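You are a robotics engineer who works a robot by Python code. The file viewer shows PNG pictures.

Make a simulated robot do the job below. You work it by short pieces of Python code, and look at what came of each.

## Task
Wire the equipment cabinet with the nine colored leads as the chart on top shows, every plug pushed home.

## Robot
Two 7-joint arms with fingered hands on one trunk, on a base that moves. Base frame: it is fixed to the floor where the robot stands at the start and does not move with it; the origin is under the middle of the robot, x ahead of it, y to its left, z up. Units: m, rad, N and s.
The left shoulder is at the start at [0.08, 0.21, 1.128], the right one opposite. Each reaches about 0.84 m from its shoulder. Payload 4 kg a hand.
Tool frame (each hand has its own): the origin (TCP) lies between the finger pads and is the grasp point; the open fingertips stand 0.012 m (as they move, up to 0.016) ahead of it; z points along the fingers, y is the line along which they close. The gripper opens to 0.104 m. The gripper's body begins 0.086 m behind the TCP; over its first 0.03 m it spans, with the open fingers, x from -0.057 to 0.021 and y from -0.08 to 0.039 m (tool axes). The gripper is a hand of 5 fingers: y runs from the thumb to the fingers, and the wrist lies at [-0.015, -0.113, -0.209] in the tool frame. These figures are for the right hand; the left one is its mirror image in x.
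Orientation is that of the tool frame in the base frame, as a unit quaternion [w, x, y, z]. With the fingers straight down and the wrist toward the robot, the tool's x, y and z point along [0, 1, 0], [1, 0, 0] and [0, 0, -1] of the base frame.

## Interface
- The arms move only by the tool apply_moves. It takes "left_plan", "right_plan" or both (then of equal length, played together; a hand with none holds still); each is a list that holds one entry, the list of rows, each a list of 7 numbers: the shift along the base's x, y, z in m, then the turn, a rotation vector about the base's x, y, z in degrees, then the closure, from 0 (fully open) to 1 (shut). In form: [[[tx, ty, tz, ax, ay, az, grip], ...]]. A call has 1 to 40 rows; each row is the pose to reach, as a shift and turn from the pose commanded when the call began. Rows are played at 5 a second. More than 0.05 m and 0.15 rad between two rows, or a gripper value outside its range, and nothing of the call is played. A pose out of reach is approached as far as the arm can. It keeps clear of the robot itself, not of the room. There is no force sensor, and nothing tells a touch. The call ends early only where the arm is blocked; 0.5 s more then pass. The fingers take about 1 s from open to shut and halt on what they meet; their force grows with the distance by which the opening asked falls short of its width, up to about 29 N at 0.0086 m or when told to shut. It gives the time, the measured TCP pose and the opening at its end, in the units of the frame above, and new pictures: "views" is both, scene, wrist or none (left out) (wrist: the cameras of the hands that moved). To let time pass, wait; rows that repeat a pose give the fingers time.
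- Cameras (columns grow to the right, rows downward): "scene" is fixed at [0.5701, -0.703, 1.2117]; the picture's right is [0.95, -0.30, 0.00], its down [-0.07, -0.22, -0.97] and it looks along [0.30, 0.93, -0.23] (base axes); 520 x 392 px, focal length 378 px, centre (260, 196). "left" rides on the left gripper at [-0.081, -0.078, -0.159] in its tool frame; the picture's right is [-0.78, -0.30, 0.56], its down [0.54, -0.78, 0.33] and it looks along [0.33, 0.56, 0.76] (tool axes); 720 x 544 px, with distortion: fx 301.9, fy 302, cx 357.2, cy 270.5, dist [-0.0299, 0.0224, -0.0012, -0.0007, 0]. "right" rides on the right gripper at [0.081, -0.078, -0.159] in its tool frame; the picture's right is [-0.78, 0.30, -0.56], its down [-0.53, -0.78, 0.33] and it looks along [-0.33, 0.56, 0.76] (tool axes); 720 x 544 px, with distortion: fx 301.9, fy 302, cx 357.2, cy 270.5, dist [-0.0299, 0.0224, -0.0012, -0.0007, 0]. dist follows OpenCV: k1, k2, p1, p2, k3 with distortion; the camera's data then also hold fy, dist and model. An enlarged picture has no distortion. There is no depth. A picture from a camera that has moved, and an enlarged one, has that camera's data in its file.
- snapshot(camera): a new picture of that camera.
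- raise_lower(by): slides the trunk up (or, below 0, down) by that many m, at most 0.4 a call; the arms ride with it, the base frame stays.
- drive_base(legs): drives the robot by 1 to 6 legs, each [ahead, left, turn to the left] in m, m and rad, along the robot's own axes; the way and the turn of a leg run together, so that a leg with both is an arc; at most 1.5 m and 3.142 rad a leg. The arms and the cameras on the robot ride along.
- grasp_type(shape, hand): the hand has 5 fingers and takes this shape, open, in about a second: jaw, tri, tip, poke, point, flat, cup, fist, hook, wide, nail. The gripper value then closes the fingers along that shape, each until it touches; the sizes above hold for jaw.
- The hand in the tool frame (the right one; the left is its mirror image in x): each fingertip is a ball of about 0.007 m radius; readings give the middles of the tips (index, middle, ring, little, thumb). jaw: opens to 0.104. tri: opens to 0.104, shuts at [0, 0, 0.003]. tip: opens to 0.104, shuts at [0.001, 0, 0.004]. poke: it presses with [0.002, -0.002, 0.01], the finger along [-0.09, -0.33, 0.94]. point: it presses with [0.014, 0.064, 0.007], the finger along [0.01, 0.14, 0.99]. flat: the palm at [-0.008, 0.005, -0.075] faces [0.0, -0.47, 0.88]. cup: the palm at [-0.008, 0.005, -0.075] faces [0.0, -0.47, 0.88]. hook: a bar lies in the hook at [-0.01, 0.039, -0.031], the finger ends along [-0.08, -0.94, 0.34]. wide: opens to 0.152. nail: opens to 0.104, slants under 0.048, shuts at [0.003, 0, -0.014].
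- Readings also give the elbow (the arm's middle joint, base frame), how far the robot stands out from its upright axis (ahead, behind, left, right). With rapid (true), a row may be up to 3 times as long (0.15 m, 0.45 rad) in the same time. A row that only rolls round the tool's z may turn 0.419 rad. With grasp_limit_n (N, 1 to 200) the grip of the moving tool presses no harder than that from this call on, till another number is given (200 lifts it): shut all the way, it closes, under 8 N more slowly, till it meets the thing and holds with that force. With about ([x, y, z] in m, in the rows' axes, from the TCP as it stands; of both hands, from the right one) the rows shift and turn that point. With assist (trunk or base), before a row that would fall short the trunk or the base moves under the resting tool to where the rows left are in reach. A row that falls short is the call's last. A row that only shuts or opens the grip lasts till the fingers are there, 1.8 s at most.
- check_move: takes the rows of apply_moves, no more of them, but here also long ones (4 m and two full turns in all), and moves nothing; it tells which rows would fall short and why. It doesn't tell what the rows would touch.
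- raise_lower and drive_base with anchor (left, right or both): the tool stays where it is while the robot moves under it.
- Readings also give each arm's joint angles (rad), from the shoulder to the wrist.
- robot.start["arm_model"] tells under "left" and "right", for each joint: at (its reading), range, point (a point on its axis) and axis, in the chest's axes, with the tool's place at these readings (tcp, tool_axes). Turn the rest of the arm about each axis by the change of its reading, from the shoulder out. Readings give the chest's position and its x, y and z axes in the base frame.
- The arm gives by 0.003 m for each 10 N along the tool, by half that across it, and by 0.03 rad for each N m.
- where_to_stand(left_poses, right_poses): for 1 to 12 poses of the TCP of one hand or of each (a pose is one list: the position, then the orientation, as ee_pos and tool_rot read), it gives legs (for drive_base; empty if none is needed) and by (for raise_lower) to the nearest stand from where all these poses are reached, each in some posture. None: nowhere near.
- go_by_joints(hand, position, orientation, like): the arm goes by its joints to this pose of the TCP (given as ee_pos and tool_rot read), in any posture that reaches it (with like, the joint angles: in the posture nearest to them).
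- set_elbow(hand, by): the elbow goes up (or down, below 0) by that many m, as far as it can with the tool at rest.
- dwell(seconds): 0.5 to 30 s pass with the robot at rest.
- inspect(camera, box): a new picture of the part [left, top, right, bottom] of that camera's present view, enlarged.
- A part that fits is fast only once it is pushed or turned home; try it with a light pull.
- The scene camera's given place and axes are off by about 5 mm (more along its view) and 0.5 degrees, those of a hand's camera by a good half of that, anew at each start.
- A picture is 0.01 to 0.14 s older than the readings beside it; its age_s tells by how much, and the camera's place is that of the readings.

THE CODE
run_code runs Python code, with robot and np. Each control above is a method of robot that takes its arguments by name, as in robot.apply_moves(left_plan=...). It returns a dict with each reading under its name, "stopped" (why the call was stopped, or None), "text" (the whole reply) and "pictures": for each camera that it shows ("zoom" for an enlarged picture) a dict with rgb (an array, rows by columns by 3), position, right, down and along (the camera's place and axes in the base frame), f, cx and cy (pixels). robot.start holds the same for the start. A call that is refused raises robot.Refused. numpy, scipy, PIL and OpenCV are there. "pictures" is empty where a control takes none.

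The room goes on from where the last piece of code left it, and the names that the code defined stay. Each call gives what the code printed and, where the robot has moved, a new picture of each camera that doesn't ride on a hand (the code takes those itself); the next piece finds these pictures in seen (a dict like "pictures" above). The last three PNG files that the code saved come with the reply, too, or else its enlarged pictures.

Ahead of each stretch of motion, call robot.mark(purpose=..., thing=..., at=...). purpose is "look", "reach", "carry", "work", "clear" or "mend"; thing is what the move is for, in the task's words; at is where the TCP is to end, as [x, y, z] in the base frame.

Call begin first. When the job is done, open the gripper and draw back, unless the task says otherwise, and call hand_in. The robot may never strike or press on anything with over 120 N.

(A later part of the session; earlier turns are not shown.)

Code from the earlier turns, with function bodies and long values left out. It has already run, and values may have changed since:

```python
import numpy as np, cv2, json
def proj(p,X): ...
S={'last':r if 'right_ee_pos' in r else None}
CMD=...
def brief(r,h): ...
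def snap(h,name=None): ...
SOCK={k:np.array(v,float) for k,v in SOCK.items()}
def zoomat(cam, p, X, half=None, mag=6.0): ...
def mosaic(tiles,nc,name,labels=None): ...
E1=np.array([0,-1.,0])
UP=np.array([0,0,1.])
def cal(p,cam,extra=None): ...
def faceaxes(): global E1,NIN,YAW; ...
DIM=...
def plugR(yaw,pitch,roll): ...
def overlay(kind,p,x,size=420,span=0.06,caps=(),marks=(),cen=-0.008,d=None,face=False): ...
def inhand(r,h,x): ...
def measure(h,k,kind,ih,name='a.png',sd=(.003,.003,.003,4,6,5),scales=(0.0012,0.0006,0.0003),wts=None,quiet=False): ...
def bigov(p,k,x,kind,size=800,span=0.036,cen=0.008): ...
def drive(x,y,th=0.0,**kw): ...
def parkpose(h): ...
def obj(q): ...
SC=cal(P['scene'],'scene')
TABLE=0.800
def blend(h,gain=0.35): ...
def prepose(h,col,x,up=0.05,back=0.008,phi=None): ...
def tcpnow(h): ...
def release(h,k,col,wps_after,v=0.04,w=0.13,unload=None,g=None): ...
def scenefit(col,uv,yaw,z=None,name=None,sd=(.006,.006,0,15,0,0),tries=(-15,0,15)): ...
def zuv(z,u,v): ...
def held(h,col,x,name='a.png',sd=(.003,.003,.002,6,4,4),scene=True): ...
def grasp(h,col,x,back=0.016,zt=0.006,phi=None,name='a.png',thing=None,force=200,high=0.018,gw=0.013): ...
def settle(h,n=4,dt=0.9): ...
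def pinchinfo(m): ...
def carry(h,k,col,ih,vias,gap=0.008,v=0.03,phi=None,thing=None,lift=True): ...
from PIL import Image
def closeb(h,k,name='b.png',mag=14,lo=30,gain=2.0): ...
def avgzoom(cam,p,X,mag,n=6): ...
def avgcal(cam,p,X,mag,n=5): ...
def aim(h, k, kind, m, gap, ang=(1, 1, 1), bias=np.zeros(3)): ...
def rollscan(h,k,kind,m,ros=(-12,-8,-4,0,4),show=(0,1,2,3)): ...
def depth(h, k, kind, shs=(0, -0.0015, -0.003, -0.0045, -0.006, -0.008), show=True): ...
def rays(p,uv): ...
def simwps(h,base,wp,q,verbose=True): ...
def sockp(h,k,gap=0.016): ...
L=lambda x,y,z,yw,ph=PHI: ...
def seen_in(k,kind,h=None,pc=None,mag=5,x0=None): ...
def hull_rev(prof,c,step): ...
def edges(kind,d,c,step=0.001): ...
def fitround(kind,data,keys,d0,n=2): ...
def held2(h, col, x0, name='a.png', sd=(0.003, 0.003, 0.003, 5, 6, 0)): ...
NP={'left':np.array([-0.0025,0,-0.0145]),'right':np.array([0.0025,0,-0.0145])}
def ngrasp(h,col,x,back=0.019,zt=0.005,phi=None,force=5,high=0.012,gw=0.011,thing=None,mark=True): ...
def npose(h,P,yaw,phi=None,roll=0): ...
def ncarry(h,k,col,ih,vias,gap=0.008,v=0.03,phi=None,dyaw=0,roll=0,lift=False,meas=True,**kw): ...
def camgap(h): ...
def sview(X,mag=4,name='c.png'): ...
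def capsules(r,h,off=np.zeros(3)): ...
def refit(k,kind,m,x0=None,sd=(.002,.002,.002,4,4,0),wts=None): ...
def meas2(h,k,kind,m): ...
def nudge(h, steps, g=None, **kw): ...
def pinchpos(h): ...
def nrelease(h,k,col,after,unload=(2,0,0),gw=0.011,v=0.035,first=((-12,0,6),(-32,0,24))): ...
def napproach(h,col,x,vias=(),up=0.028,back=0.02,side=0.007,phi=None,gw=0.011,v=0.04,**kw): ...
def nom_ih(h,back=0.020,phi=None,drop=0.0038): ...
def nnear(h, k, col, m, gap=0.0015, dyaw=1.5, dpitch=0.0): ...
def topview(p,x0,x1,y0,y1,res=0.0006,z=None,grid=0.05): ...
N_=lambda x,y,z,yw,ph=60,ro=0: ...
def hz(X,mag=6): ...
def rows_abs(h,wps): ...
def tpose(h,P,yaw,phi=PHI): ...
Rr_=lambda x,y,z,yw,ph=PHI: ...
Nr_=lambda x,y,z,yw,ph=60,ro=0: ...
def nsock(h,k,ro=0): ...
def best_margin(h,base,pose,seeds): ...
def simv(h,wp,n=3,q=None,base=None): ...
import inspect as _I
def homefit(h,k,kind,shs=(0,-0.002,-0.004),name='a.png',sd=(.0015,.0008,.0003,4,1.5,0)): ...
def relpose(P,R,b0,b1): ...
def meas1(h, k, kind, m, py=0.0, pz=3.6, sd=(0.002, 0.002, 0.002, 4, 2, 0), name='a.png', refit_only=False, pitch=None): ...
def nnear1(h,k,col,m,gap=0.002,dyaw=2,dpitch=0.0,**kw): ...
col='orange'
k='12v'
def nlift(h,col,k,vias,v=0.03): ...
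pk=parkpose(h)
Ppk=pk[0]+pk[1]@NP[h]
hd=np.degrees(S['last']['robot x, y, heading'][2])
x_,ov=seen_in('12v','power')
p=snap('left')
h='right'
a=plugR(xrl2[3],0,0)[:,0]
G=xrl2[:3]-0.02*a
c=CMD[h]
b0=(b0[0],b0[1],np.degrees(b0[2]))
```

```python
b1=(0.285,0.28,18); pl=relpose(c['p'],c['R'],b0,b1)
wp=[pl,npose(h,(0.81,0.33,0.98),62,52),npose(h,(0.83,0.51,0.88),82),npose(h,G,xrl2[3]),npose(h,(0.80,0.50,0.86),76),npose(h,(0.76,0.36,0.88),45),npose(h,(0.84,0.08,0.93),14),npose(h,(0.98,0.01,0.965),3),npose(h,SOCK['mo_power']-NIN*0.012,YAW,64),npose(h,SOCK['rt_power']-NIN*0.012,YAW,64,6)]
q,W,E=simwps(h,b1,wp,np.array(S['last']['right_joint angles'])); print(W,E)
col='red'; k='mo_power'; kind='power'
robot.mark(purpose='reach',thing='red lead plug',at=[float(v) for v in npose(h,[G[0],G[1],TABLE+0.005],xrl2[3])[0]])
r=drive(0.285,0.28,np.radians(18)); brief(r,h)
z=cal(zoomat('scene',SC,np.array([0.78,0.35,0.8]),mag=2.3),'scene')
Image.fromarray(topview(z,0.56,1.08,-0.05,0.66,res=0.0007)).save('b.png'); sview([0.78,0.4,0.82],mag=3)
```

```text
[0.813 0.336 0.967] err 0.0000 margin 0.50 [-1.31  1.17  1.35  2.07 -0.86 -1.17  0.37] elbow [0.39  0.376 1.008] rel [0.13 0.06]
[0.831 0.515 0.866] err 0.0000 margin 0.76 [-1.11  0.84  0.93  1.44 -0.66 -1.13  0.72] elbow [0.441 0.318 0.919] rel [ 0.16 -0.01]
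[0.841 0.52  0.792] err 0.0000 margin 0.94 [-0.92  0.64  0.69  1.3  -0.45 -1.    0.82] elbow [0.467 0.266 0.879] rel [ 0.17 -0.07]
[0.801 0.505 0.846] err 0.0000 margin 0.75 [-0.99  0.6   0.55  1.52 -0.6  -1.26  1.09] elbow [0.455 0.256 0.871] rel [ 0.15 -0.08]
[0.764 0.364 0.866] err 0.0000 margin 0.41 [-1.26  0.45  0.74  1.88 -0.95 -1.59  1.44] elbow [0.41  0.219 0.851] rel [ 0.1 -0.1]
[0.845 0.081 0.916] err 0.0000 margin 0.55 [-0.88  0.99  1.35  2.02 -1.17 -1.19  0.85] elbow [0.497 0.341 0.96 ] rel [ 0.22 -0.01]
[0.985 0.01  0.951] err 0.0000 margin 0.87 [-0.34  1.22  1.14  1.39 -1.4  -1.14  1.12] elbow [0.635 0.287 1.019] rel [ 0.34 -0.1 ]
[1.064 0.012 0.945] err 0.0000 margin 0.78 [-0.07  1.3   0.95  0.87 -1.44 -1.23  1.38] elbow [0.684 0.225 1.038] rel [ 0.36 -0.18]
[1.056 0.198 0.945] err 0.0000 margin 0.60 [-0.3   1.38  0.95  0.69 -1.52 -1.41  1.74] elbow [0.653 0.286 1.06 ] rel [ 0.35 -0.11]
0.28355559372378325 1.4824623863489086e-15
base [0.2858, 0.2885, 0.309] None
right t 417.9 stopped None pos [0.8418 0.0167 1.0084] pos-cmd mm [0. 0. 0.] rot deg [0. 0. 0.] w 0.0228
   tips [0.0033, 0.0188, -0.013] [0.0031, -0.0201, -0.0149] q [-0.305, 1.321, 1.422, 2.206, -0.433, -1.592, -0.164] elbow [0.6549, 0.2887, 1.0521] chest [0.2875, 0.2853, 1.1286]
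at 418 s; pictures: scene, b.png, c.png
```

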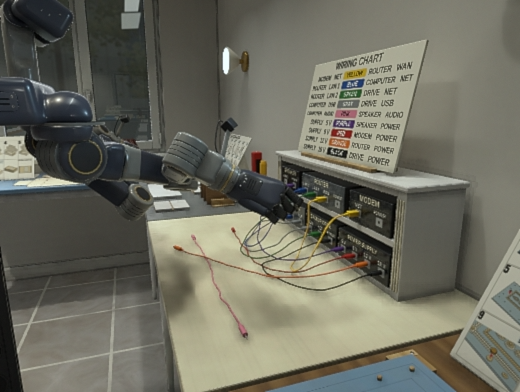

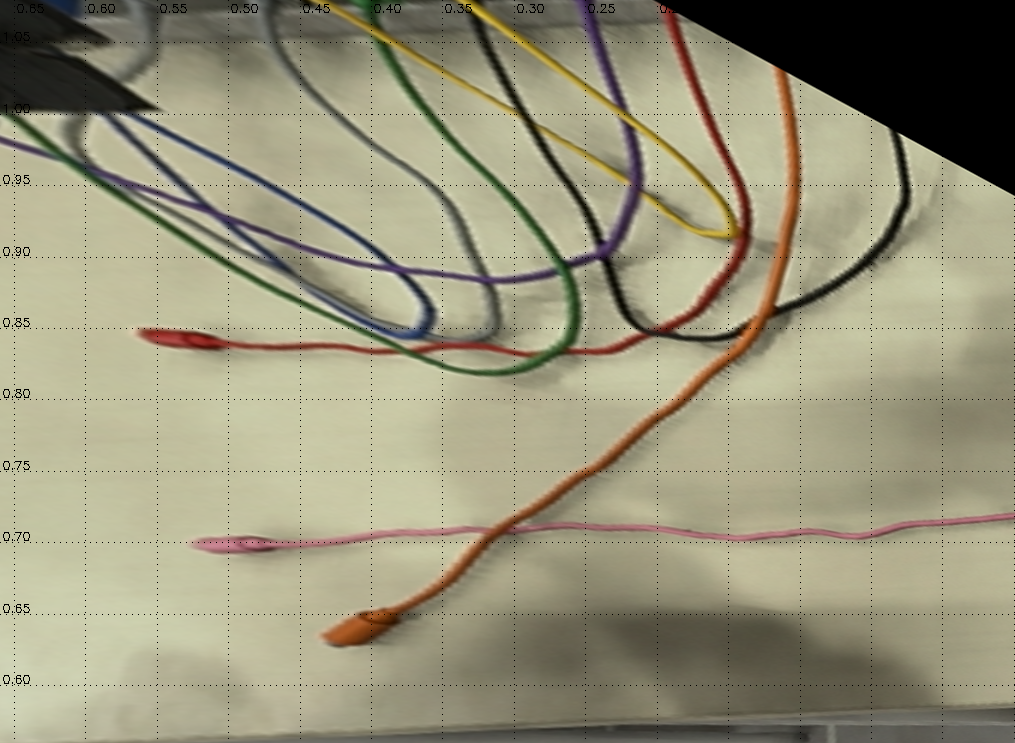

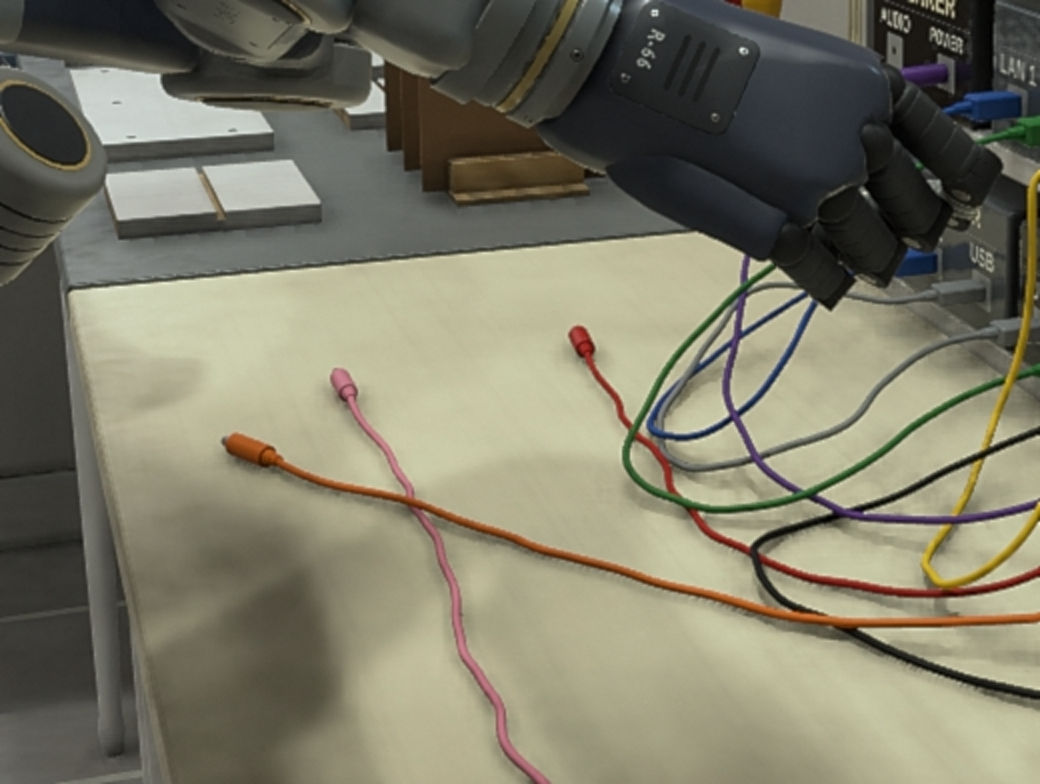

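```python
uv=proj(SC,(xrl2[:3]-0.012*plugR(*xrl2[3:])[:,0])[None])[0]; xr=scenefit('red',uv,85.5,tries=(-6,0,6)); o1=S['ov']
uv=proj(SC,np.array([[0.64,0.408,0.8055]]))[0]; xo=scenefit('orange',uv,118,tries=(-8,0,8)); o2=S['ov']; mosaic([o1,o2],2,'a.png')
Go=xo[:3]-0.02*plugR(xo[3],0,0)[:,0]
qr=np.array(S['last']['right_joint angles'])
for b in((0.286,0.2885,17.7),(0.22,0.26,18),(0.2,0.3,18),(0.22,0.3,25)):
    print('--',b); pl=npose(h,(0.85,0.1,0.98),20,58)
    q,W,E=simwps(h,b,[pl,npose(h,(0.72,0.33,0.92),80),npose(h,Go+[0.005,-0.005,0.06],110),npose(h,Go,xo[3]),npose(h,(0.68,0.39,0.87),95),npose(h,(0.80,0.28,0.93),45),npose(h,(0.95,0.2,0.97),6)],np.array([-0.9,1.1,1.35,2.0,-1.17,-1.19,0.85])); print(W,E)
```

```text
red [ 0.8417  0.5343  0.8054 85.8611  0.      0.    ] 1.21
orange [  0.633    0.4082   0.8054 121.0592   0.       0.    ] 1.04
-- (0.286, 0.2885, 17.7)
[0.721 0.335 0.906] err 0.0000 margin 0.28 [-1.56  1.15  1.64  2.29 -0.62 -1.23 -0.08] elbow [0.324 0.366 1.006] rel [0.06 0.06]
[0.647 0.391 0.852] err 0.0000 margin 0.33 [-1.52  1.45  2.04  2.24 -0.33 -1.28 -0.92] elbow [0.33  0.395 1.101] rel [0.07 0.09]
[0.641 0.395 0.792] err 0.0000 margin 0.42 [-1.44  1.25  2.14  2.07 -0.17 -1.41 -1.07] elbow [0.356 0.391 1.043] rel [0.1  0.08]
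[0.68  0.395 0.856] err 0.0000 margin 0.28 [-1.59  1.48  2.01  2.2  -0.39 -0.99 -0.66] elbow [0.311 0.388 1.111] rel [0.05 0.09]
[0.804 0.284 0.916] err 0.0000 margin 0.46 [-1.41  1.24  1.54  2.06 -1.19 -0.95  0.63] elbow [0.363 0.389 1.032] rel [0.1  0.07]
[0.955 0.201 0.956] err 0.0000 margin 0.71 [-0.73  1.23  1.11  1.36 -1.64 -1.29  1.47] elbow [0.55  0.361 1.02 ] rel [ 0.27 -0.01]
0.2572012578779135 2.305656377462632e-15
-- (0.22, 0.26, 18)
[0.721 0.335 0.906] err 0.0000 margin 0.52 [-1.31  0.99  1.41  2.04 -0.6  -1.31  0.11] elbow [0.326 0.33  0.96 ] rel [0.12 0.03]
[0.647 0.391 0.852] err 0.0000 margin 0.54 [-1.18  0.34  1.01  2.01  0.09 -1.47  0.26] elbow [0.349 0.173 0.841] rel [ 0.1  -0.12]
[0.641 0.395 0.792] err 0.0000 margin 0.70 [-0.7   0.14  0.49  1.85  0.39 -1.31  0.17] elbow [0.365 0.109 0.828] rel [ 0.09 -0.19]
[0.68  0.395 0.856] err 0.0000 margin 0.60 [-0.68  0.26  0.32  1.97 -0.06 -1.41  0.72] elbow [0.387 0.137 0.833] rel [ 0.12 -0.17]
[0.804 0.284 0.916] err 0.0000 margin 0.62 [-0.99  0.79  0.94  1.79 -0.94 -1.38  0.96] elbow [0.398 0.284 0.908] rel [ 0.18 -0.03]
[0.955 0.201 0.956] err 0.0000 margin 0.66 [-0.52  1.29  0.98  0.97 -1.61 -1.35  1.66] elbow [0.538 0.305 1.034] rel [ 0.32 -0.06]
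0.4968965372527909 5.969087957941081e-16
-- (0.2, 0.3, 18)
[0.721 0.335 0.906] err 0.0000 margin 0.51 [-1.17  1.1   1.5   2.05 -0.55 -1.33 -0.13] elbow [0.342 0.391 0.992] rel [0.16 0.04]
[0.647 0.391 0.852] err 0.0000 margin 0.49 [-1.27  1.05  1.7   2.02 -0.26 -1.51 -0.59] elbow [0.317 0.384 0.981] rel [0.14 0.04]
[0.641 0.395 0.792] err 0.0000 margin 0.48 [-1.26  0.57  1.55  1.85  0.17 -1.53 -0.41] elbow [0.319 0.284 0.875] rel [ 0.11 -0.05]
[0.68  0.395 0.856] err 0.0000 margin 0.57 [-0.84  0.29  0.69  1.99  0.01 -1.43  0.5 ] elbow [0.356 0.193 0.836] rel [ 0.12 -0.15]
[0.804 0.284 0.916] err 0.0000 margin 0.70 [-0.93  0.86  1.06  1.81 -0.9  -1.31  0.79] elbow [0.393 0.337 0.924] rel [ 0.2  -0.02]
[0.955 0.201 0.956] err 0.0000 margin 0.70 [-0.42  1.29  0.97  0.95 -1.57 -1.3   1.6 ] elbow [0.539 0.327 1.035] rel [ 0.33 -0.08]
0.45879505934978293 4.240847674764177e-16
-- (0.22, 0.3, 25)
[0.721 0.335 0.906] err 0.0000 margin 0.35 [-1.15  1.18  1.61  2.21 -0.55 -1.33 -0.26] elbow [0.355 0.418 1.014] rel [0.17 0.05]
[0.647 0.391 0.852] err 0.0000 margin 0.39 [-1.22  1.19  1.88  2.17 -0.28 -1.51 -0.78] elbow [0.336 0.419 1.022] rel [0.15 0.06]
[0.641 0.395 0.792] err 0.0000 margin 0.42 [-1.24  0.89  1.92  2.   -0.02 -1.58 -0.79] elbow [0.336 0.375 0.945] rel [0.14 0.02]
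[0.68  0.395 0.856] err 0.0000 margin 0.42 [-1.33  1.12  1.81  2.15 -0.34 -1.28 -0.42] elbow [0.308 0.405 1.003] rel [0.12 0.06]
[0.804 0.284 0.916] err 0.0000 margin 0.58 [-1.05  1.13  1.43  1.98 -1.03 -1.07  0.53] elbow [0.384 0.412 0.998] rel [0.2  0.03]
[0.955 0.201 0.956] err 0.0000 margin 0.74 [-0.43  1.25  1.07  1.21 -1.58 -1.26  1.46] elbow [0.55  0.367 1.025] rel [ 0.33 -0.08]
0.34473858480690556 1.0971220449090297e-15
at 418 s; pictures: a.png
```

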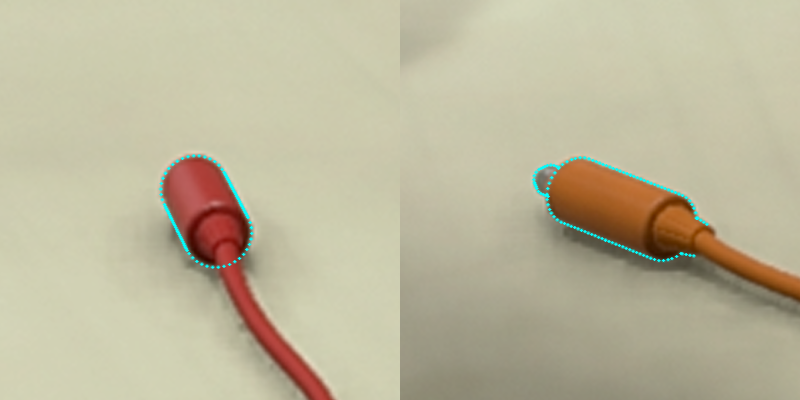

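```python
x=napproach(h,col,xr,vias=[((0.805,0.30,0.985),60,51),((0.825,0.495,0.89),82)]); print(x-xr); sview([0.85,0.48,0.83],mag=5)
```

```text
right t 422.1 stopped None pos [0.8331 0.5182 0.8153] pos-cmd mm [-0.5 -1.8  1.7] rot deg [ 0.2  -0.01 -0.23] w 0.0228
   tips [0.0033, 0.0188, -0.013] [0.0031, -0.0201, -0.0149] q [-1.225, 1.007, 1.395, 1.382, -0.7, -0.85, 0.372] elbow [0.4147, 0.3625, 0.9653] chest [0.2868, 0.2846, 1.1273]
   > right joints allow a turn about the tool's z of: [1.92, -2.793]
red lying [ 0.8423  0.5341  0.8054 86.2997  0.0642  0.    ] fit 1.20 moved [ 0.7 -0.2  0. ]
[ 0.0007 -0.0002  0.      0.4386  0.0642  0.    ]
at 422 s; pictures: scene, a.png, c.png
```

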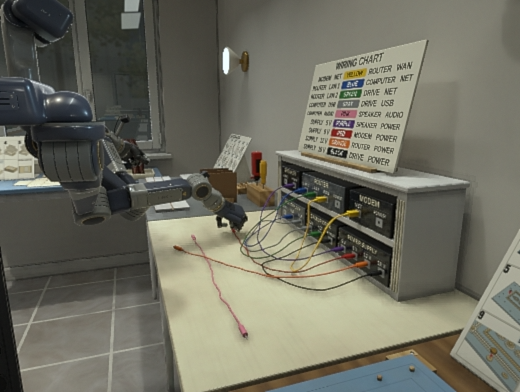

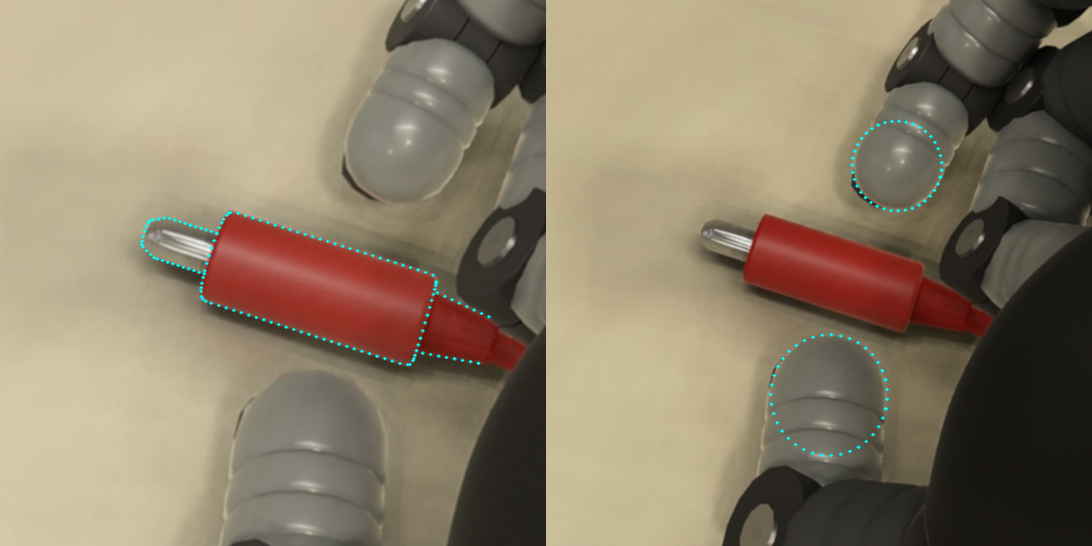

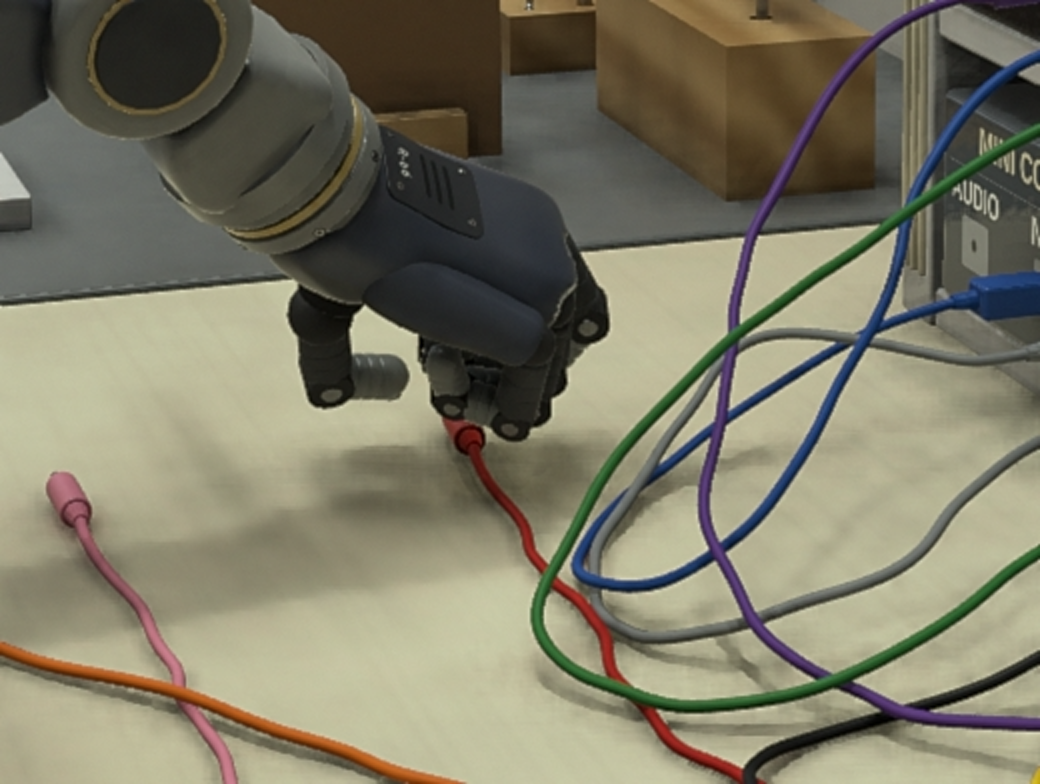

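```python
blend(h,0.4); r=ngrasp(h,col,x,back=0.021,high=0.011)
p,_=settle(h); z=zoomat(h,cal(p,h),np.array(S['last'][h+'_ee_pos'])+CMD[h]['R']@NP[h],mag=4); Image.fromarray(z['rgb']).save('a.png')
```

```text
right t 424.1 stopped None pos [0.8433 0.5188 0.7934] pos-cmd mm [2.  0.6 2.8] rot deg [ 0.17 -0.12 -0.27] w 0.012
   tips [0.0028, 0.0109, -0.0137] [0.0034, -0.0143, -0.0146] q [-1.19, 0.972, 1.396, 1.325, -0.658, -0.803, 0.36] elbow [0.4224, 0.353, 0.9556] chest [0.2864, 0.2844, 1.1274]
   > right joints allow a turn about the tool's z of: [1.745, -2.618]
at 424 s; pictures: scene, a.png
```

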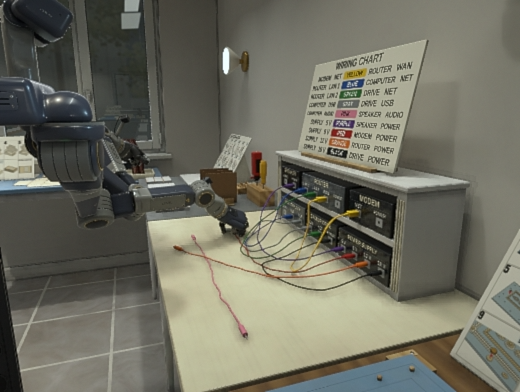

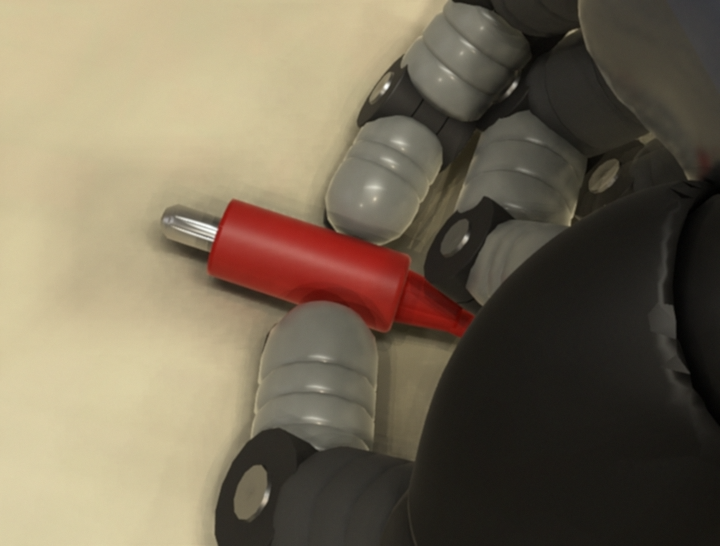

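```python
IH=nom_ih(h,0.0205)
m=ncarry(h,k,col,IH,[((0.80,0.50,0.86),76),((0.76,0.37,0.885),48),((0.81,0.13,0.925),18),((0.965,0.008,0.963),4)],gap=0.009,lift=True,grasp_limit_n=20,v=0.035)
```

```text
right t 430.2 stopped None pos [1.0395 0.0101 0.9504] pos-cmd mm [ 1.5 -0.5  0.8] rot deg [-0.21 -0.02  0.08] w 0.005
   tips [0.0044, 0.0082, -0.0135] [0.0034, -0.0116, -0.0156] q [-0.23, 1.344, 1.213, 1.112, -1.573, -1.051, 1.276] elbow [0.6626, 0.2718, 1.0587] chest [0.2891, 0.285, 1.1296]
   > right joints allow a turn about the tool's z of: [1.222, -3.491]
reg 0.58 shift [-0.2 -1.2  0.5] fit 1.75 tip-socket mm: in -6.7 right 0.8 up -0.1 | shoulder in -15.9 | yaw -4.9 pitch 4.2 roll -0.2 | vs expected [1.8 0.1 0.4]
  pinch in plug axes [-20.8  -0.1   5.7]
  camera centre 42.4 mm from the face, y 0.088 z 1.123
at 431 s; pictures: scene, a.png
```

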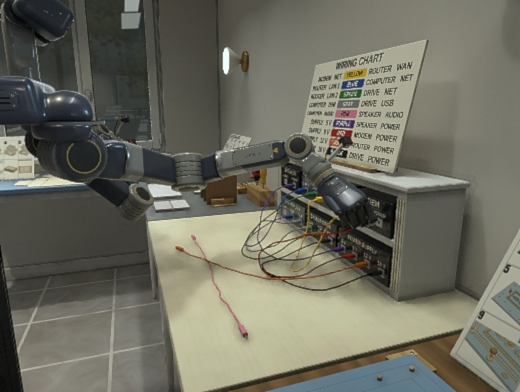

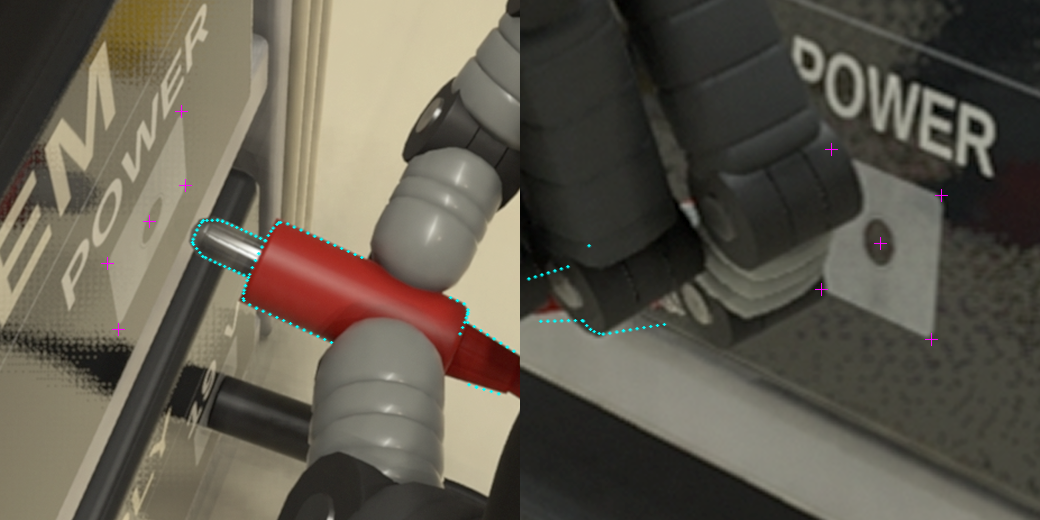

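```python
m0=m; m=meas1(h,k,kind,m,refit_only=True,name=None)
zs=avgzoom('scene',SC,m['x'][:3]-0.018*NIN,6) if False else cal(zoomat('scene',SC,m['x'][:3]-0.02*NIN,mag=6),'scene')
z2=dict(zs); z2['rgb']=np.clip((zs['rgb'].astype(np.float32)/255)**0.7*330,0,255).astype(np.uint8)
mosaic([overlay(kind,z2,m['x'],size=700,span=0.075,cen=-0.02),overlay(kind,m['zh'],m['x'],size=700,span=0.075,cen=-0.01,caps=m['caps'])],2,'a.png')
Image.fromarray(cv2.resize(z2['rgb'],(1300,980),interpolation=cv2.INTER_CUBIC)).save('b.png')
```

```text
=> fit 1.29 tip-socket mm: in -6.7 right 0.1 up 1.3 | shoulder in -15.9 | yaw -4.7 pitch 4.5
  pinch in plug axes [-20.8  -0.6   4.5]
  camera centre 42.4 mm from the face, y 0.088 z 1.123
at 431 s; pictures: a.png, b.png
```

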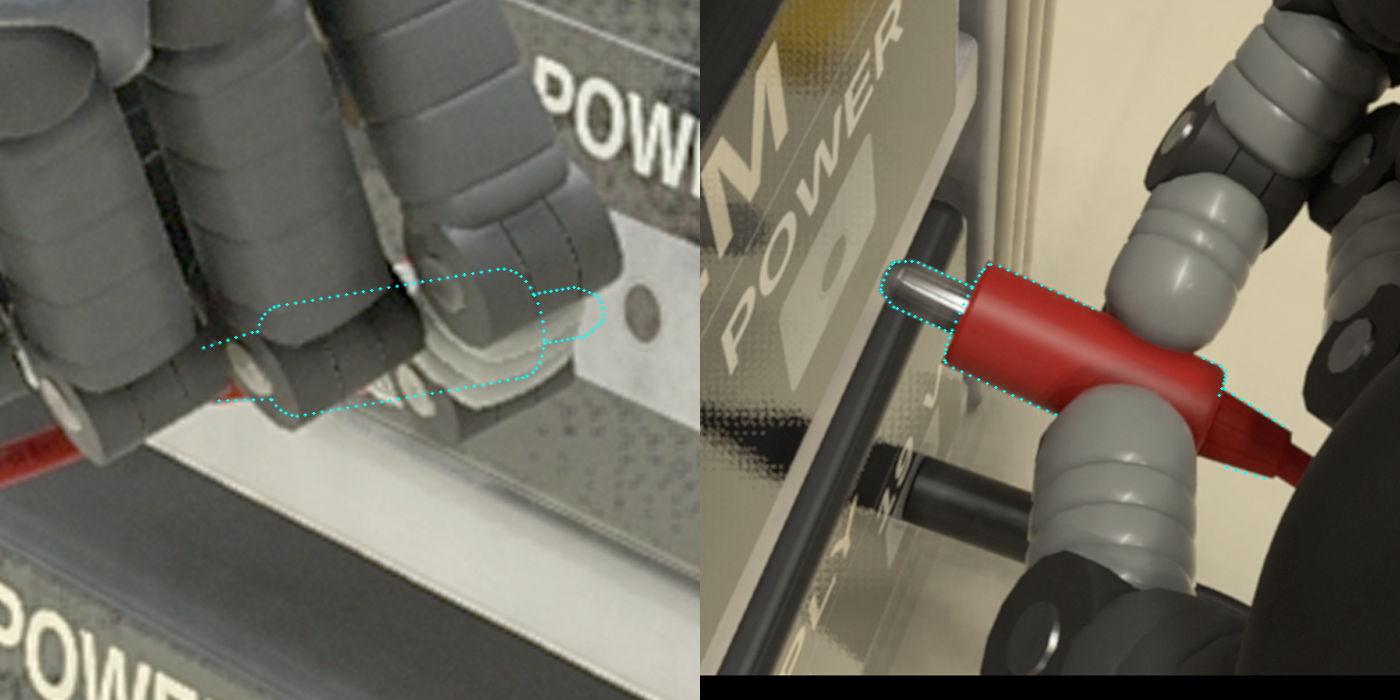

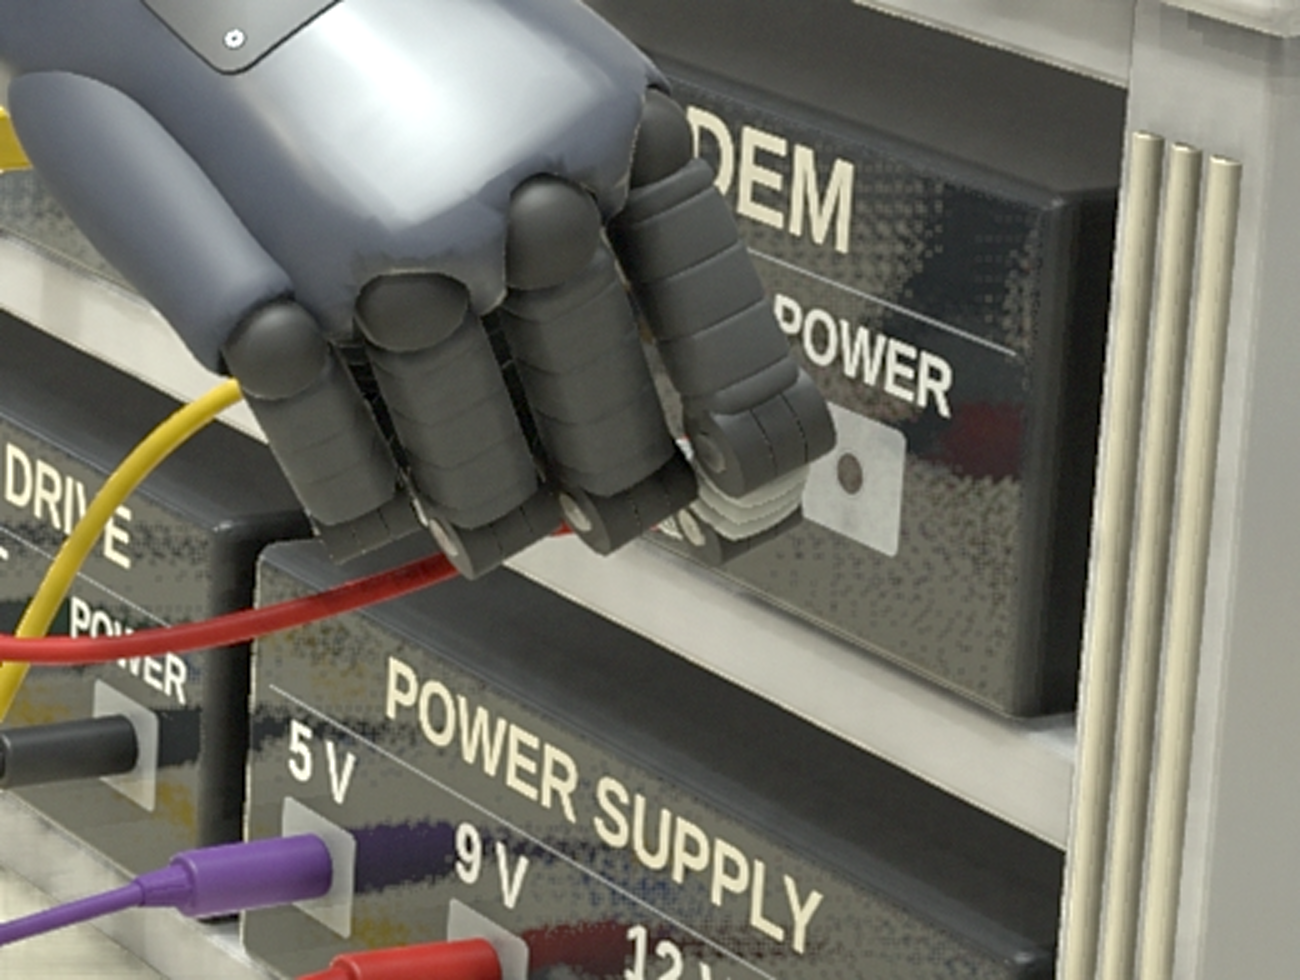

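```python
def tilt(h,m,dp,about=0.04):
    x=m['x'].copy(); R0=plugR(*x[3:]); P=x[:3]-about*R0[:,0]; x[4]+=dp; x[3]+=dp*0.45*(1 if h=='right' else -1); x[:3]=P+about*plugR(*x[3:])[:,0]
    xx=x.copy(); xx[:3]-=S['off']; d=x[:3]+plugR(*x[3:])[:,0]*DIM[kind]['l']-SOCK[k]; print('tip in %.1f right %.1f up %.1f'%(d@NIN*1e3,d@E1*1e3,d[2]*1e3)); return dict(m,x=x,d=d,ih=inhand(S['last'],h,xx))
m=tilt(h,m,1.4,0.035)
m=nnear1(h,k,col,m,gap=0.002,dpitch=-2,dyaw=1.5,py=-0.6,pz=3.6)
```

```text
tip in -6.7 right -0.4 up 2.4
near dT mm [ 4.3 -1.1 -1.4] turn [-0.1  2.   2. ]
right t 431.5 stopped None pos [1.0433 0.0105 0.949 ] pos-cmd mm [0.5 1.2 0.6] rot deg [-0.06 -0.02 -0.14] w 0.005
   tips [0.0044, 0.0082, -0.0135] [0.0034, -0.0116, -0.0156] q [-0.204, 1.36, 1.215, 1.075, -1.571, -1.063, 1.234] elbow [0.6732, 0.2679, 1.0627] chest [0.2891, 0.2849, 1.1296]
   > right joints allow a turn about the tool's z of: [1.047, -3.316]
reg 0.42 shift [-0.8 -1.1  0.3] fit 1.31 tip-socket mm: in -3.0 right 0.2 up -0.6 | shoulder in -12.2 | yaw -1.4 pitch 6.1 roll -0.2 | vs expected [ 0.1 -0.3 -0.7]
=> fit 1.30 tip-socket mm: in -3.1 right -0.6 up 1.2 | shoulder in -12.4 | yaw -1.3 pitch 6.3
  pinch in plug axes [-20.6  -0.9   4. ]
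  camera centre 35.0 mm from the face, y 0.086 z 1.122
at 432 s; pictures: scene, a.png
```

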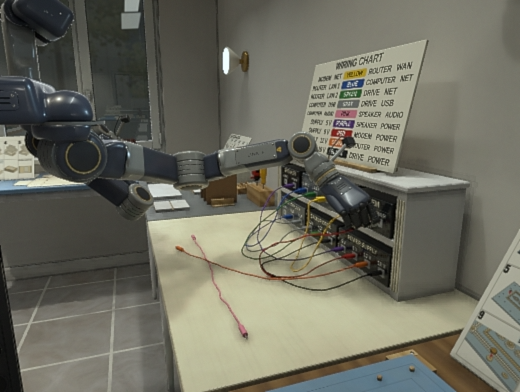

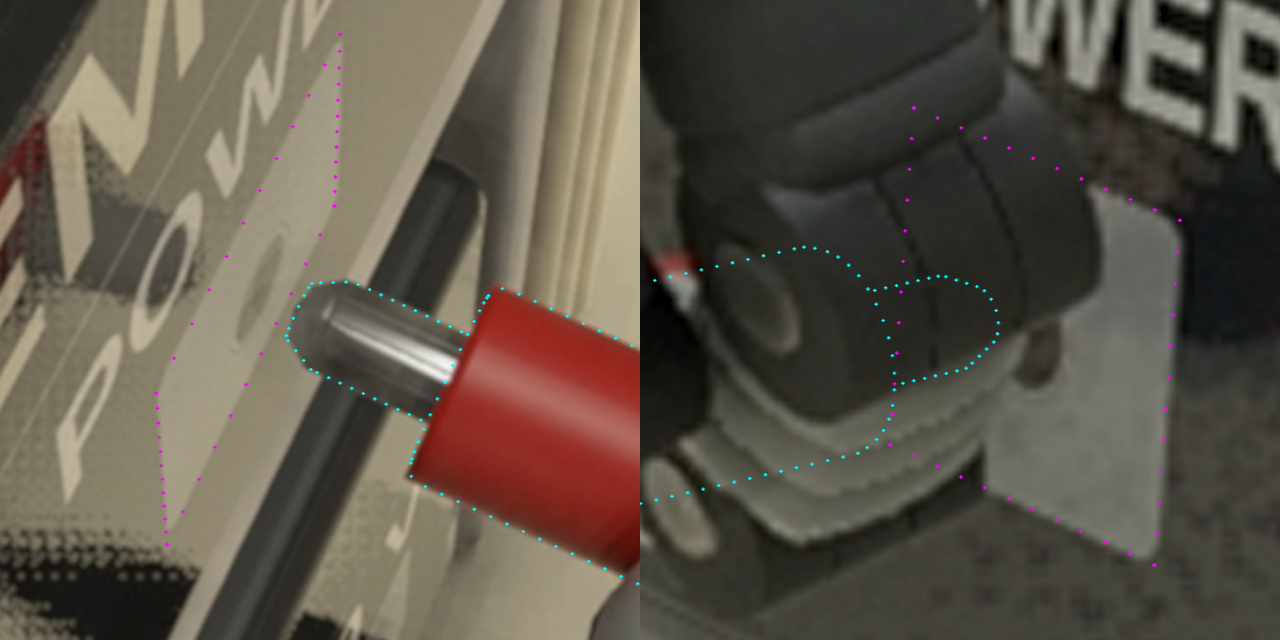

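```python
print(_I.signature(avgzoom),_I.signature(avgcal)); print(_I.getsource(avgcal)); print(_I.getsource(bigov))
zs=cal(zoomat('scene',SC,m['x'][:3]-0.02*NIN,mag=6),'scene')
ims=[zs['rgb'].astype(np.float32)]+[zoomat('scene',SC,m['x'][:3]-0.02*NIN,mag=6)['rgb'].astype(np.float32) for i in range(3)]
z2=dict(zs); z2['rgb']=np.clip((np.mean(ims,0)/255)**0.7*330,0,255).astype(np.uint8)
mosaic([overlay(kind,z2,m['x'],size=1000,span=0.06,cen=-0.025)],1,'a.png')
```

```text
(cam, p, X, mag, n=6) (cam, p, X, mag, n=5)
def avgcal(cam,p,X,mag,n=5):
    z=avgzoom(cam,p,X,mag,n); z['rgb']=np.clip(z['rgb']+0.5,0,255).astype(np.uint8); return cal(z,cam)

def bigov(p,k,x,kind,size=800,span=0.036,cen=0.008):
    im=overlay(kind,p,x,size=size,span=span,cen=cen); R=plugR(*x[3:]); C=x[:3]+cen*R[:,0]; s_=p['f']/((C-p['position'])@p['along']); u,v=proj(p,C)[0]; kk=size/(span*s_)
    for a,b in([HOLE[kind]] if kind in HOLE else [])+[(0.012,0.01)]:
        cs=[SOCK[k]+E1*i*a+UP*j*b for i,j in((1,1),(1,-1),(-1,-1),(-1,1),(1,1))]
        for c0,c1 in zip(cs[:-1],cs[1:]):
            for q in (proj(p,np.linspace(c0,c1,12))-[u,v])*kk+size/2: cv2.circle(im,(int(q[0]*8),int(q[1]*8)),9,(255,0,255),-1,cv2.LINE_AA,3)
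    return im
at 432 s; pictures: a.png
```

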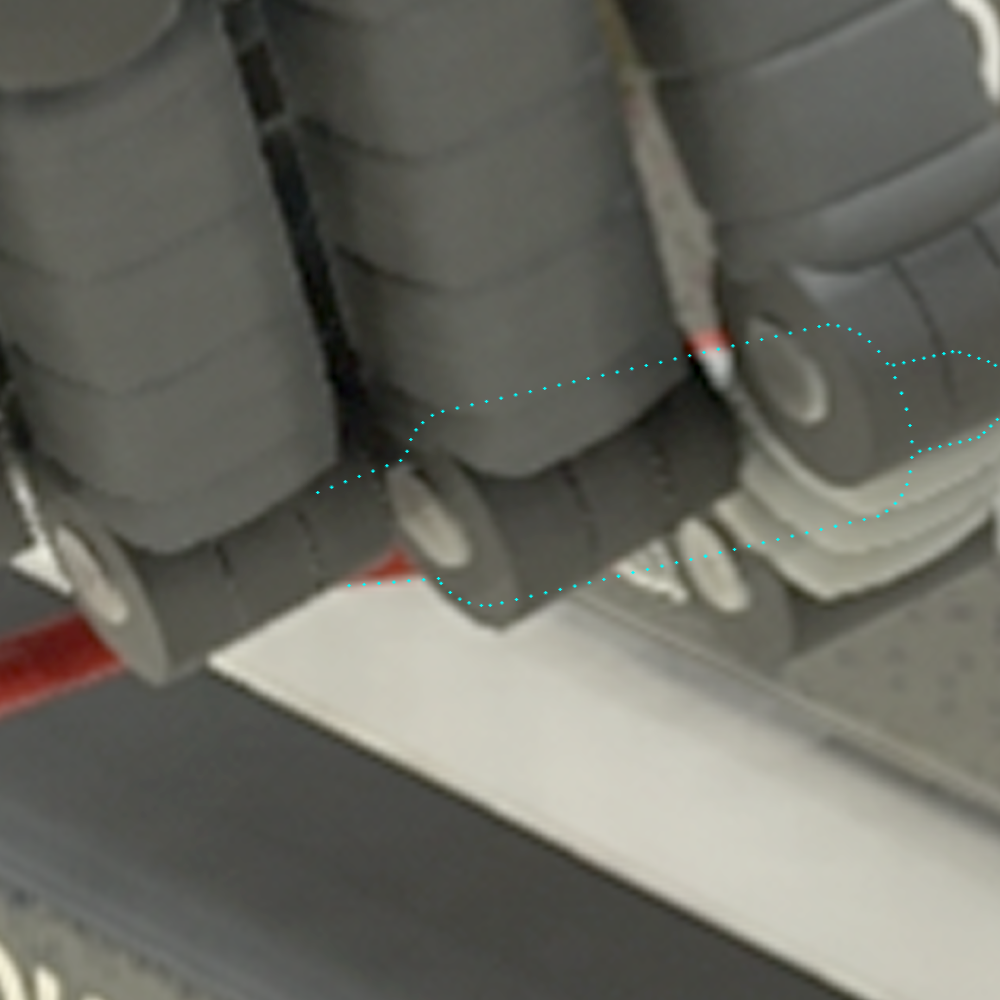

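```python
r=nudge(h,[(0.6,0.9,-1.3,-1.2),(1.6,1.4,-2.0,-2),(3.2,1.3,-2.0,-2),(5,1.1,-1.9,-2),(7,0.7,-1.6,-2)])
m=meas1(h,k,kind,tilt(h,m,0.0),py=-0.6,pz=3.4); closeb(h,k,mag=8,lo=20,gain=1.6)
```

```text
right t 433.0 stopped None pos [1.0478 0.0082 0.9484] pos-cmd mm [-1.6 -0.7  1.7] rot deg [-0.   -0.02 -0.36] w 0.0048
   tips [0.0057, 0.0077, -0.0127] [0.0034, -0.0116, -0.0156] q [-0.164, 1.377, 1.203, 1.005, -1.593, -1.098, 1.251] elbow [0.6757, 0.2578, 1.064] chest [0.2886, 0.2848, 1.1295]
   > right joints allow a turn about the tool's z of: [0.873, -3.142]
tip in -3.1 right -0.6 up 1.2
REGISTRATION FAILED
reg 0.27 shift [-0.8 -1.1  0.3] fit 1.31 tip-socket mm: in 1.1 right 1.3 up 0.3 | shoulder in -8.2 | yaw -0.7 pitch 6.9 roll -0.2 | vs expected [ 4.3 -1.9 -1. ]
=> fit 1.33 tip-socket mm: in 1.0 right 0.8 up 1.6 | shoulder in -8.2 | yaw -0.7 pitch 7.0
  pinch in plug axes [-18.9  -1.    3.9]
  camera centre 25.1 mm from the face, y 0.085 z 1.122
at 434 s; pictures: scene, a.png, b.png
```

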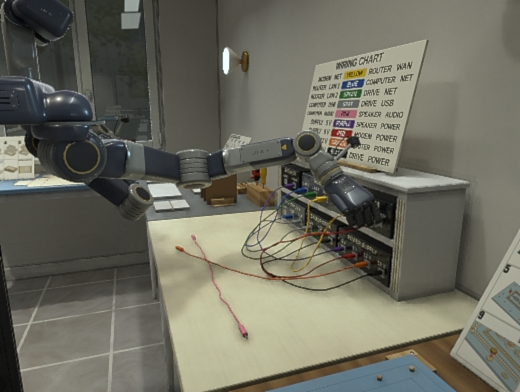

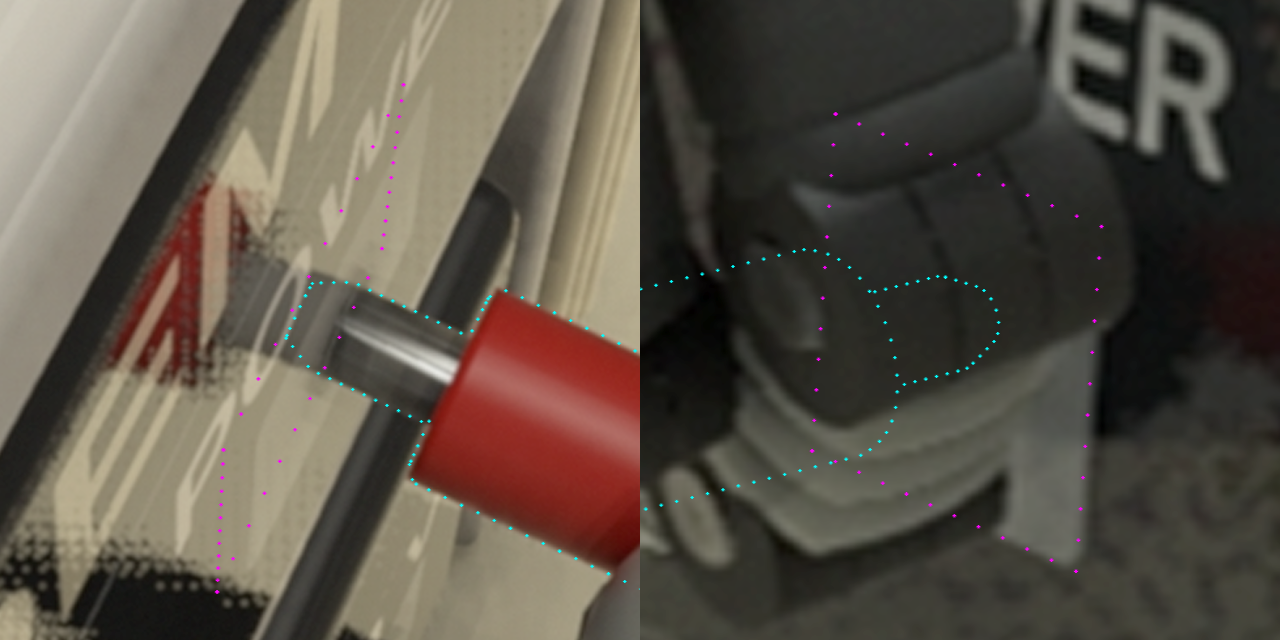

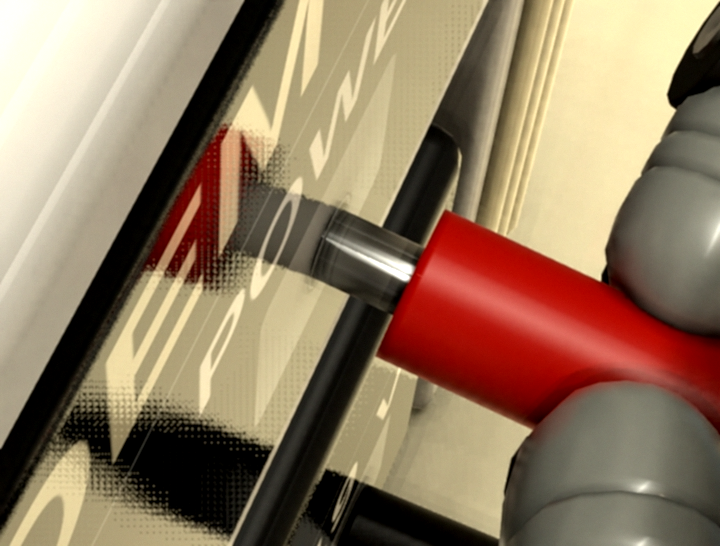

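```python
r=nudge(h,[(1.2,-0.4,1.2,0.7),(3.5,-1.0,2.2,1.5),(6,-1.6,2.9,2.2),(8.5,-2.2,3.2,2.8),(11,-2.7,3.4,3.3),(13.8,-3.1,3.5,3.6)])
closeb(h,k,mag=8,lo=20,gain=1.6); sview(SOCK[k]-NIN*0.02+UP*0.06,mag=4)
```

```text
right t 435.3 stopped None pos [1.0605 0.0103 0.95  ] pos-cmd mm [-3.4 -2.3 -0.4] rot deg [-0.23  0.16 -0.42] w 0.0042
   tips [0.004, 0.0077, -0.013] [0.0024, -0.0116, -0.015] q [-0.157, 1.365, 1.189, 0.981, -1.58, -1.056, 1.307] elbow [0.6759, 0.2553, 1.0616] chest [0.2866, 0.2839, 1.129]
   > right joints allow a turn about the tool's z of: [0.873, -3.142]
at 435 s; pictures: scene, b.png, c.png
```

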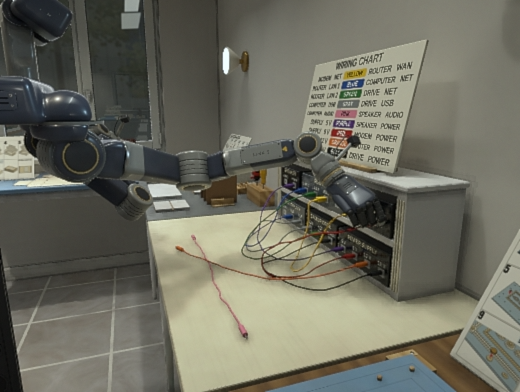

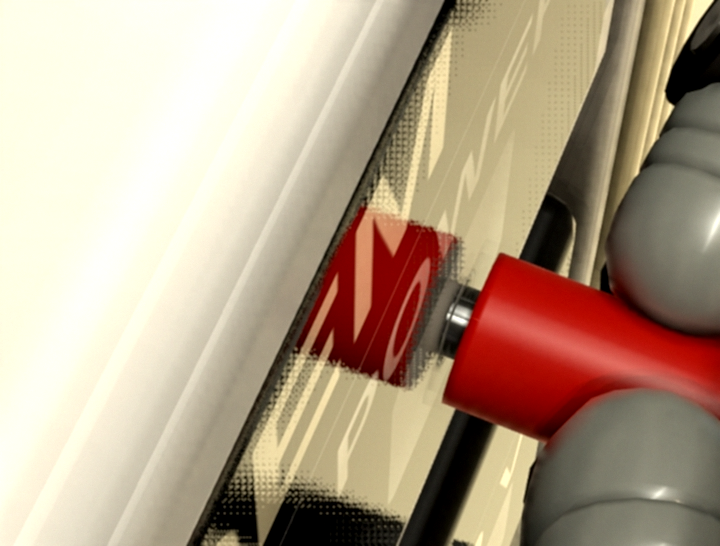

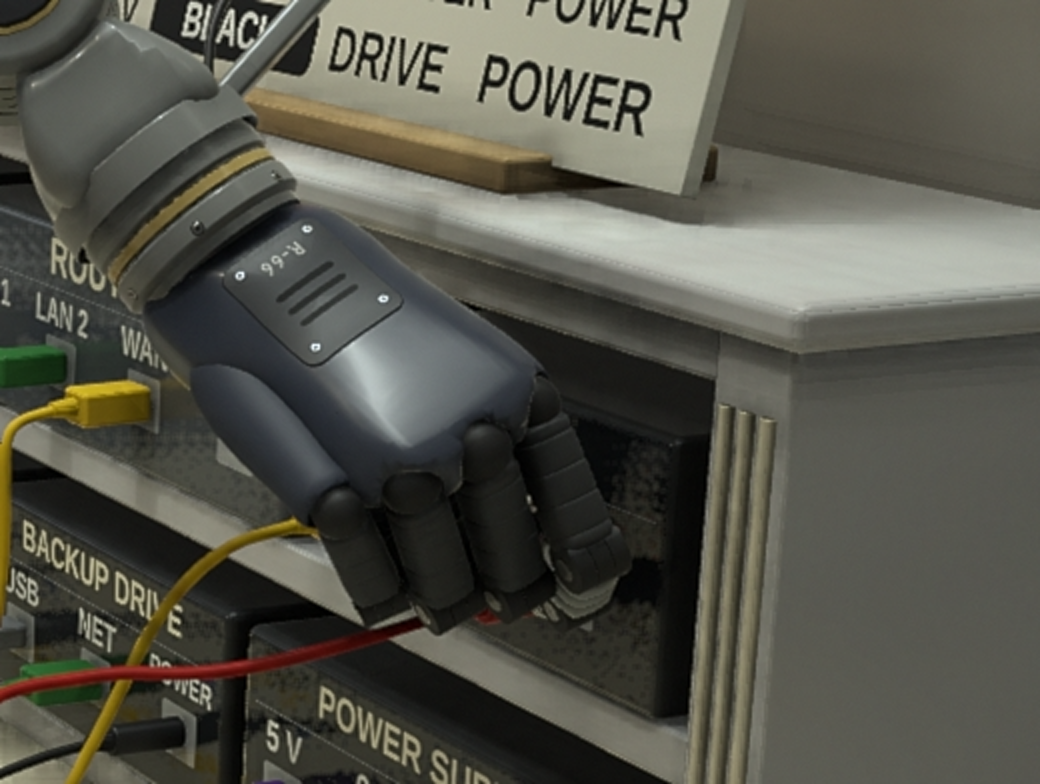

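```python
mm_=measure(h,k,kind,inhand(S['last'],h,np.r_[SOCK[k]-NIN*0.0025-S['off'],YAW,3,0]),sd=(.0015,.0007,.0004,4,3,0),scales=(0.0008,0.0005,0.0003),name=None); pinchinfo(mm_)
zs=avgcal('scene',SC,SOCK[k]-0.03*NIN,6,n=3); z2=dict(zs); z2['rgb']=np.clip((zs['rgb']/255)**0.7*330,0,255).astype(np.uint8)
x_=np.r_[SOCK[k]-NIN*0.0025,YAW,0,0]
mosaic([overlay(kind,z2,x_,size=700,span=0.075,cen=-0.025),overlay(kind,mm_['zh'],mm_['x'],size=700,span=0.075,cen=-0.01,caps=mm_['caps'])],2,'a.png')
```

```text
REGISTRATION FAILED
reg 0.22 shift [-0.8 -1.1  0.3] fit 2.04 tip-socket mm: in 8.2 right 1.2 up 0.9 | shoulder in -1.1 | yaw 0.5 pitch 4.3 roll -0.0 | vs expected [ 1.5 -1.3  0.2]
  pinch in plug axes [-15.1  -0.    5.7]
at 435 s; pictures: a.png
```

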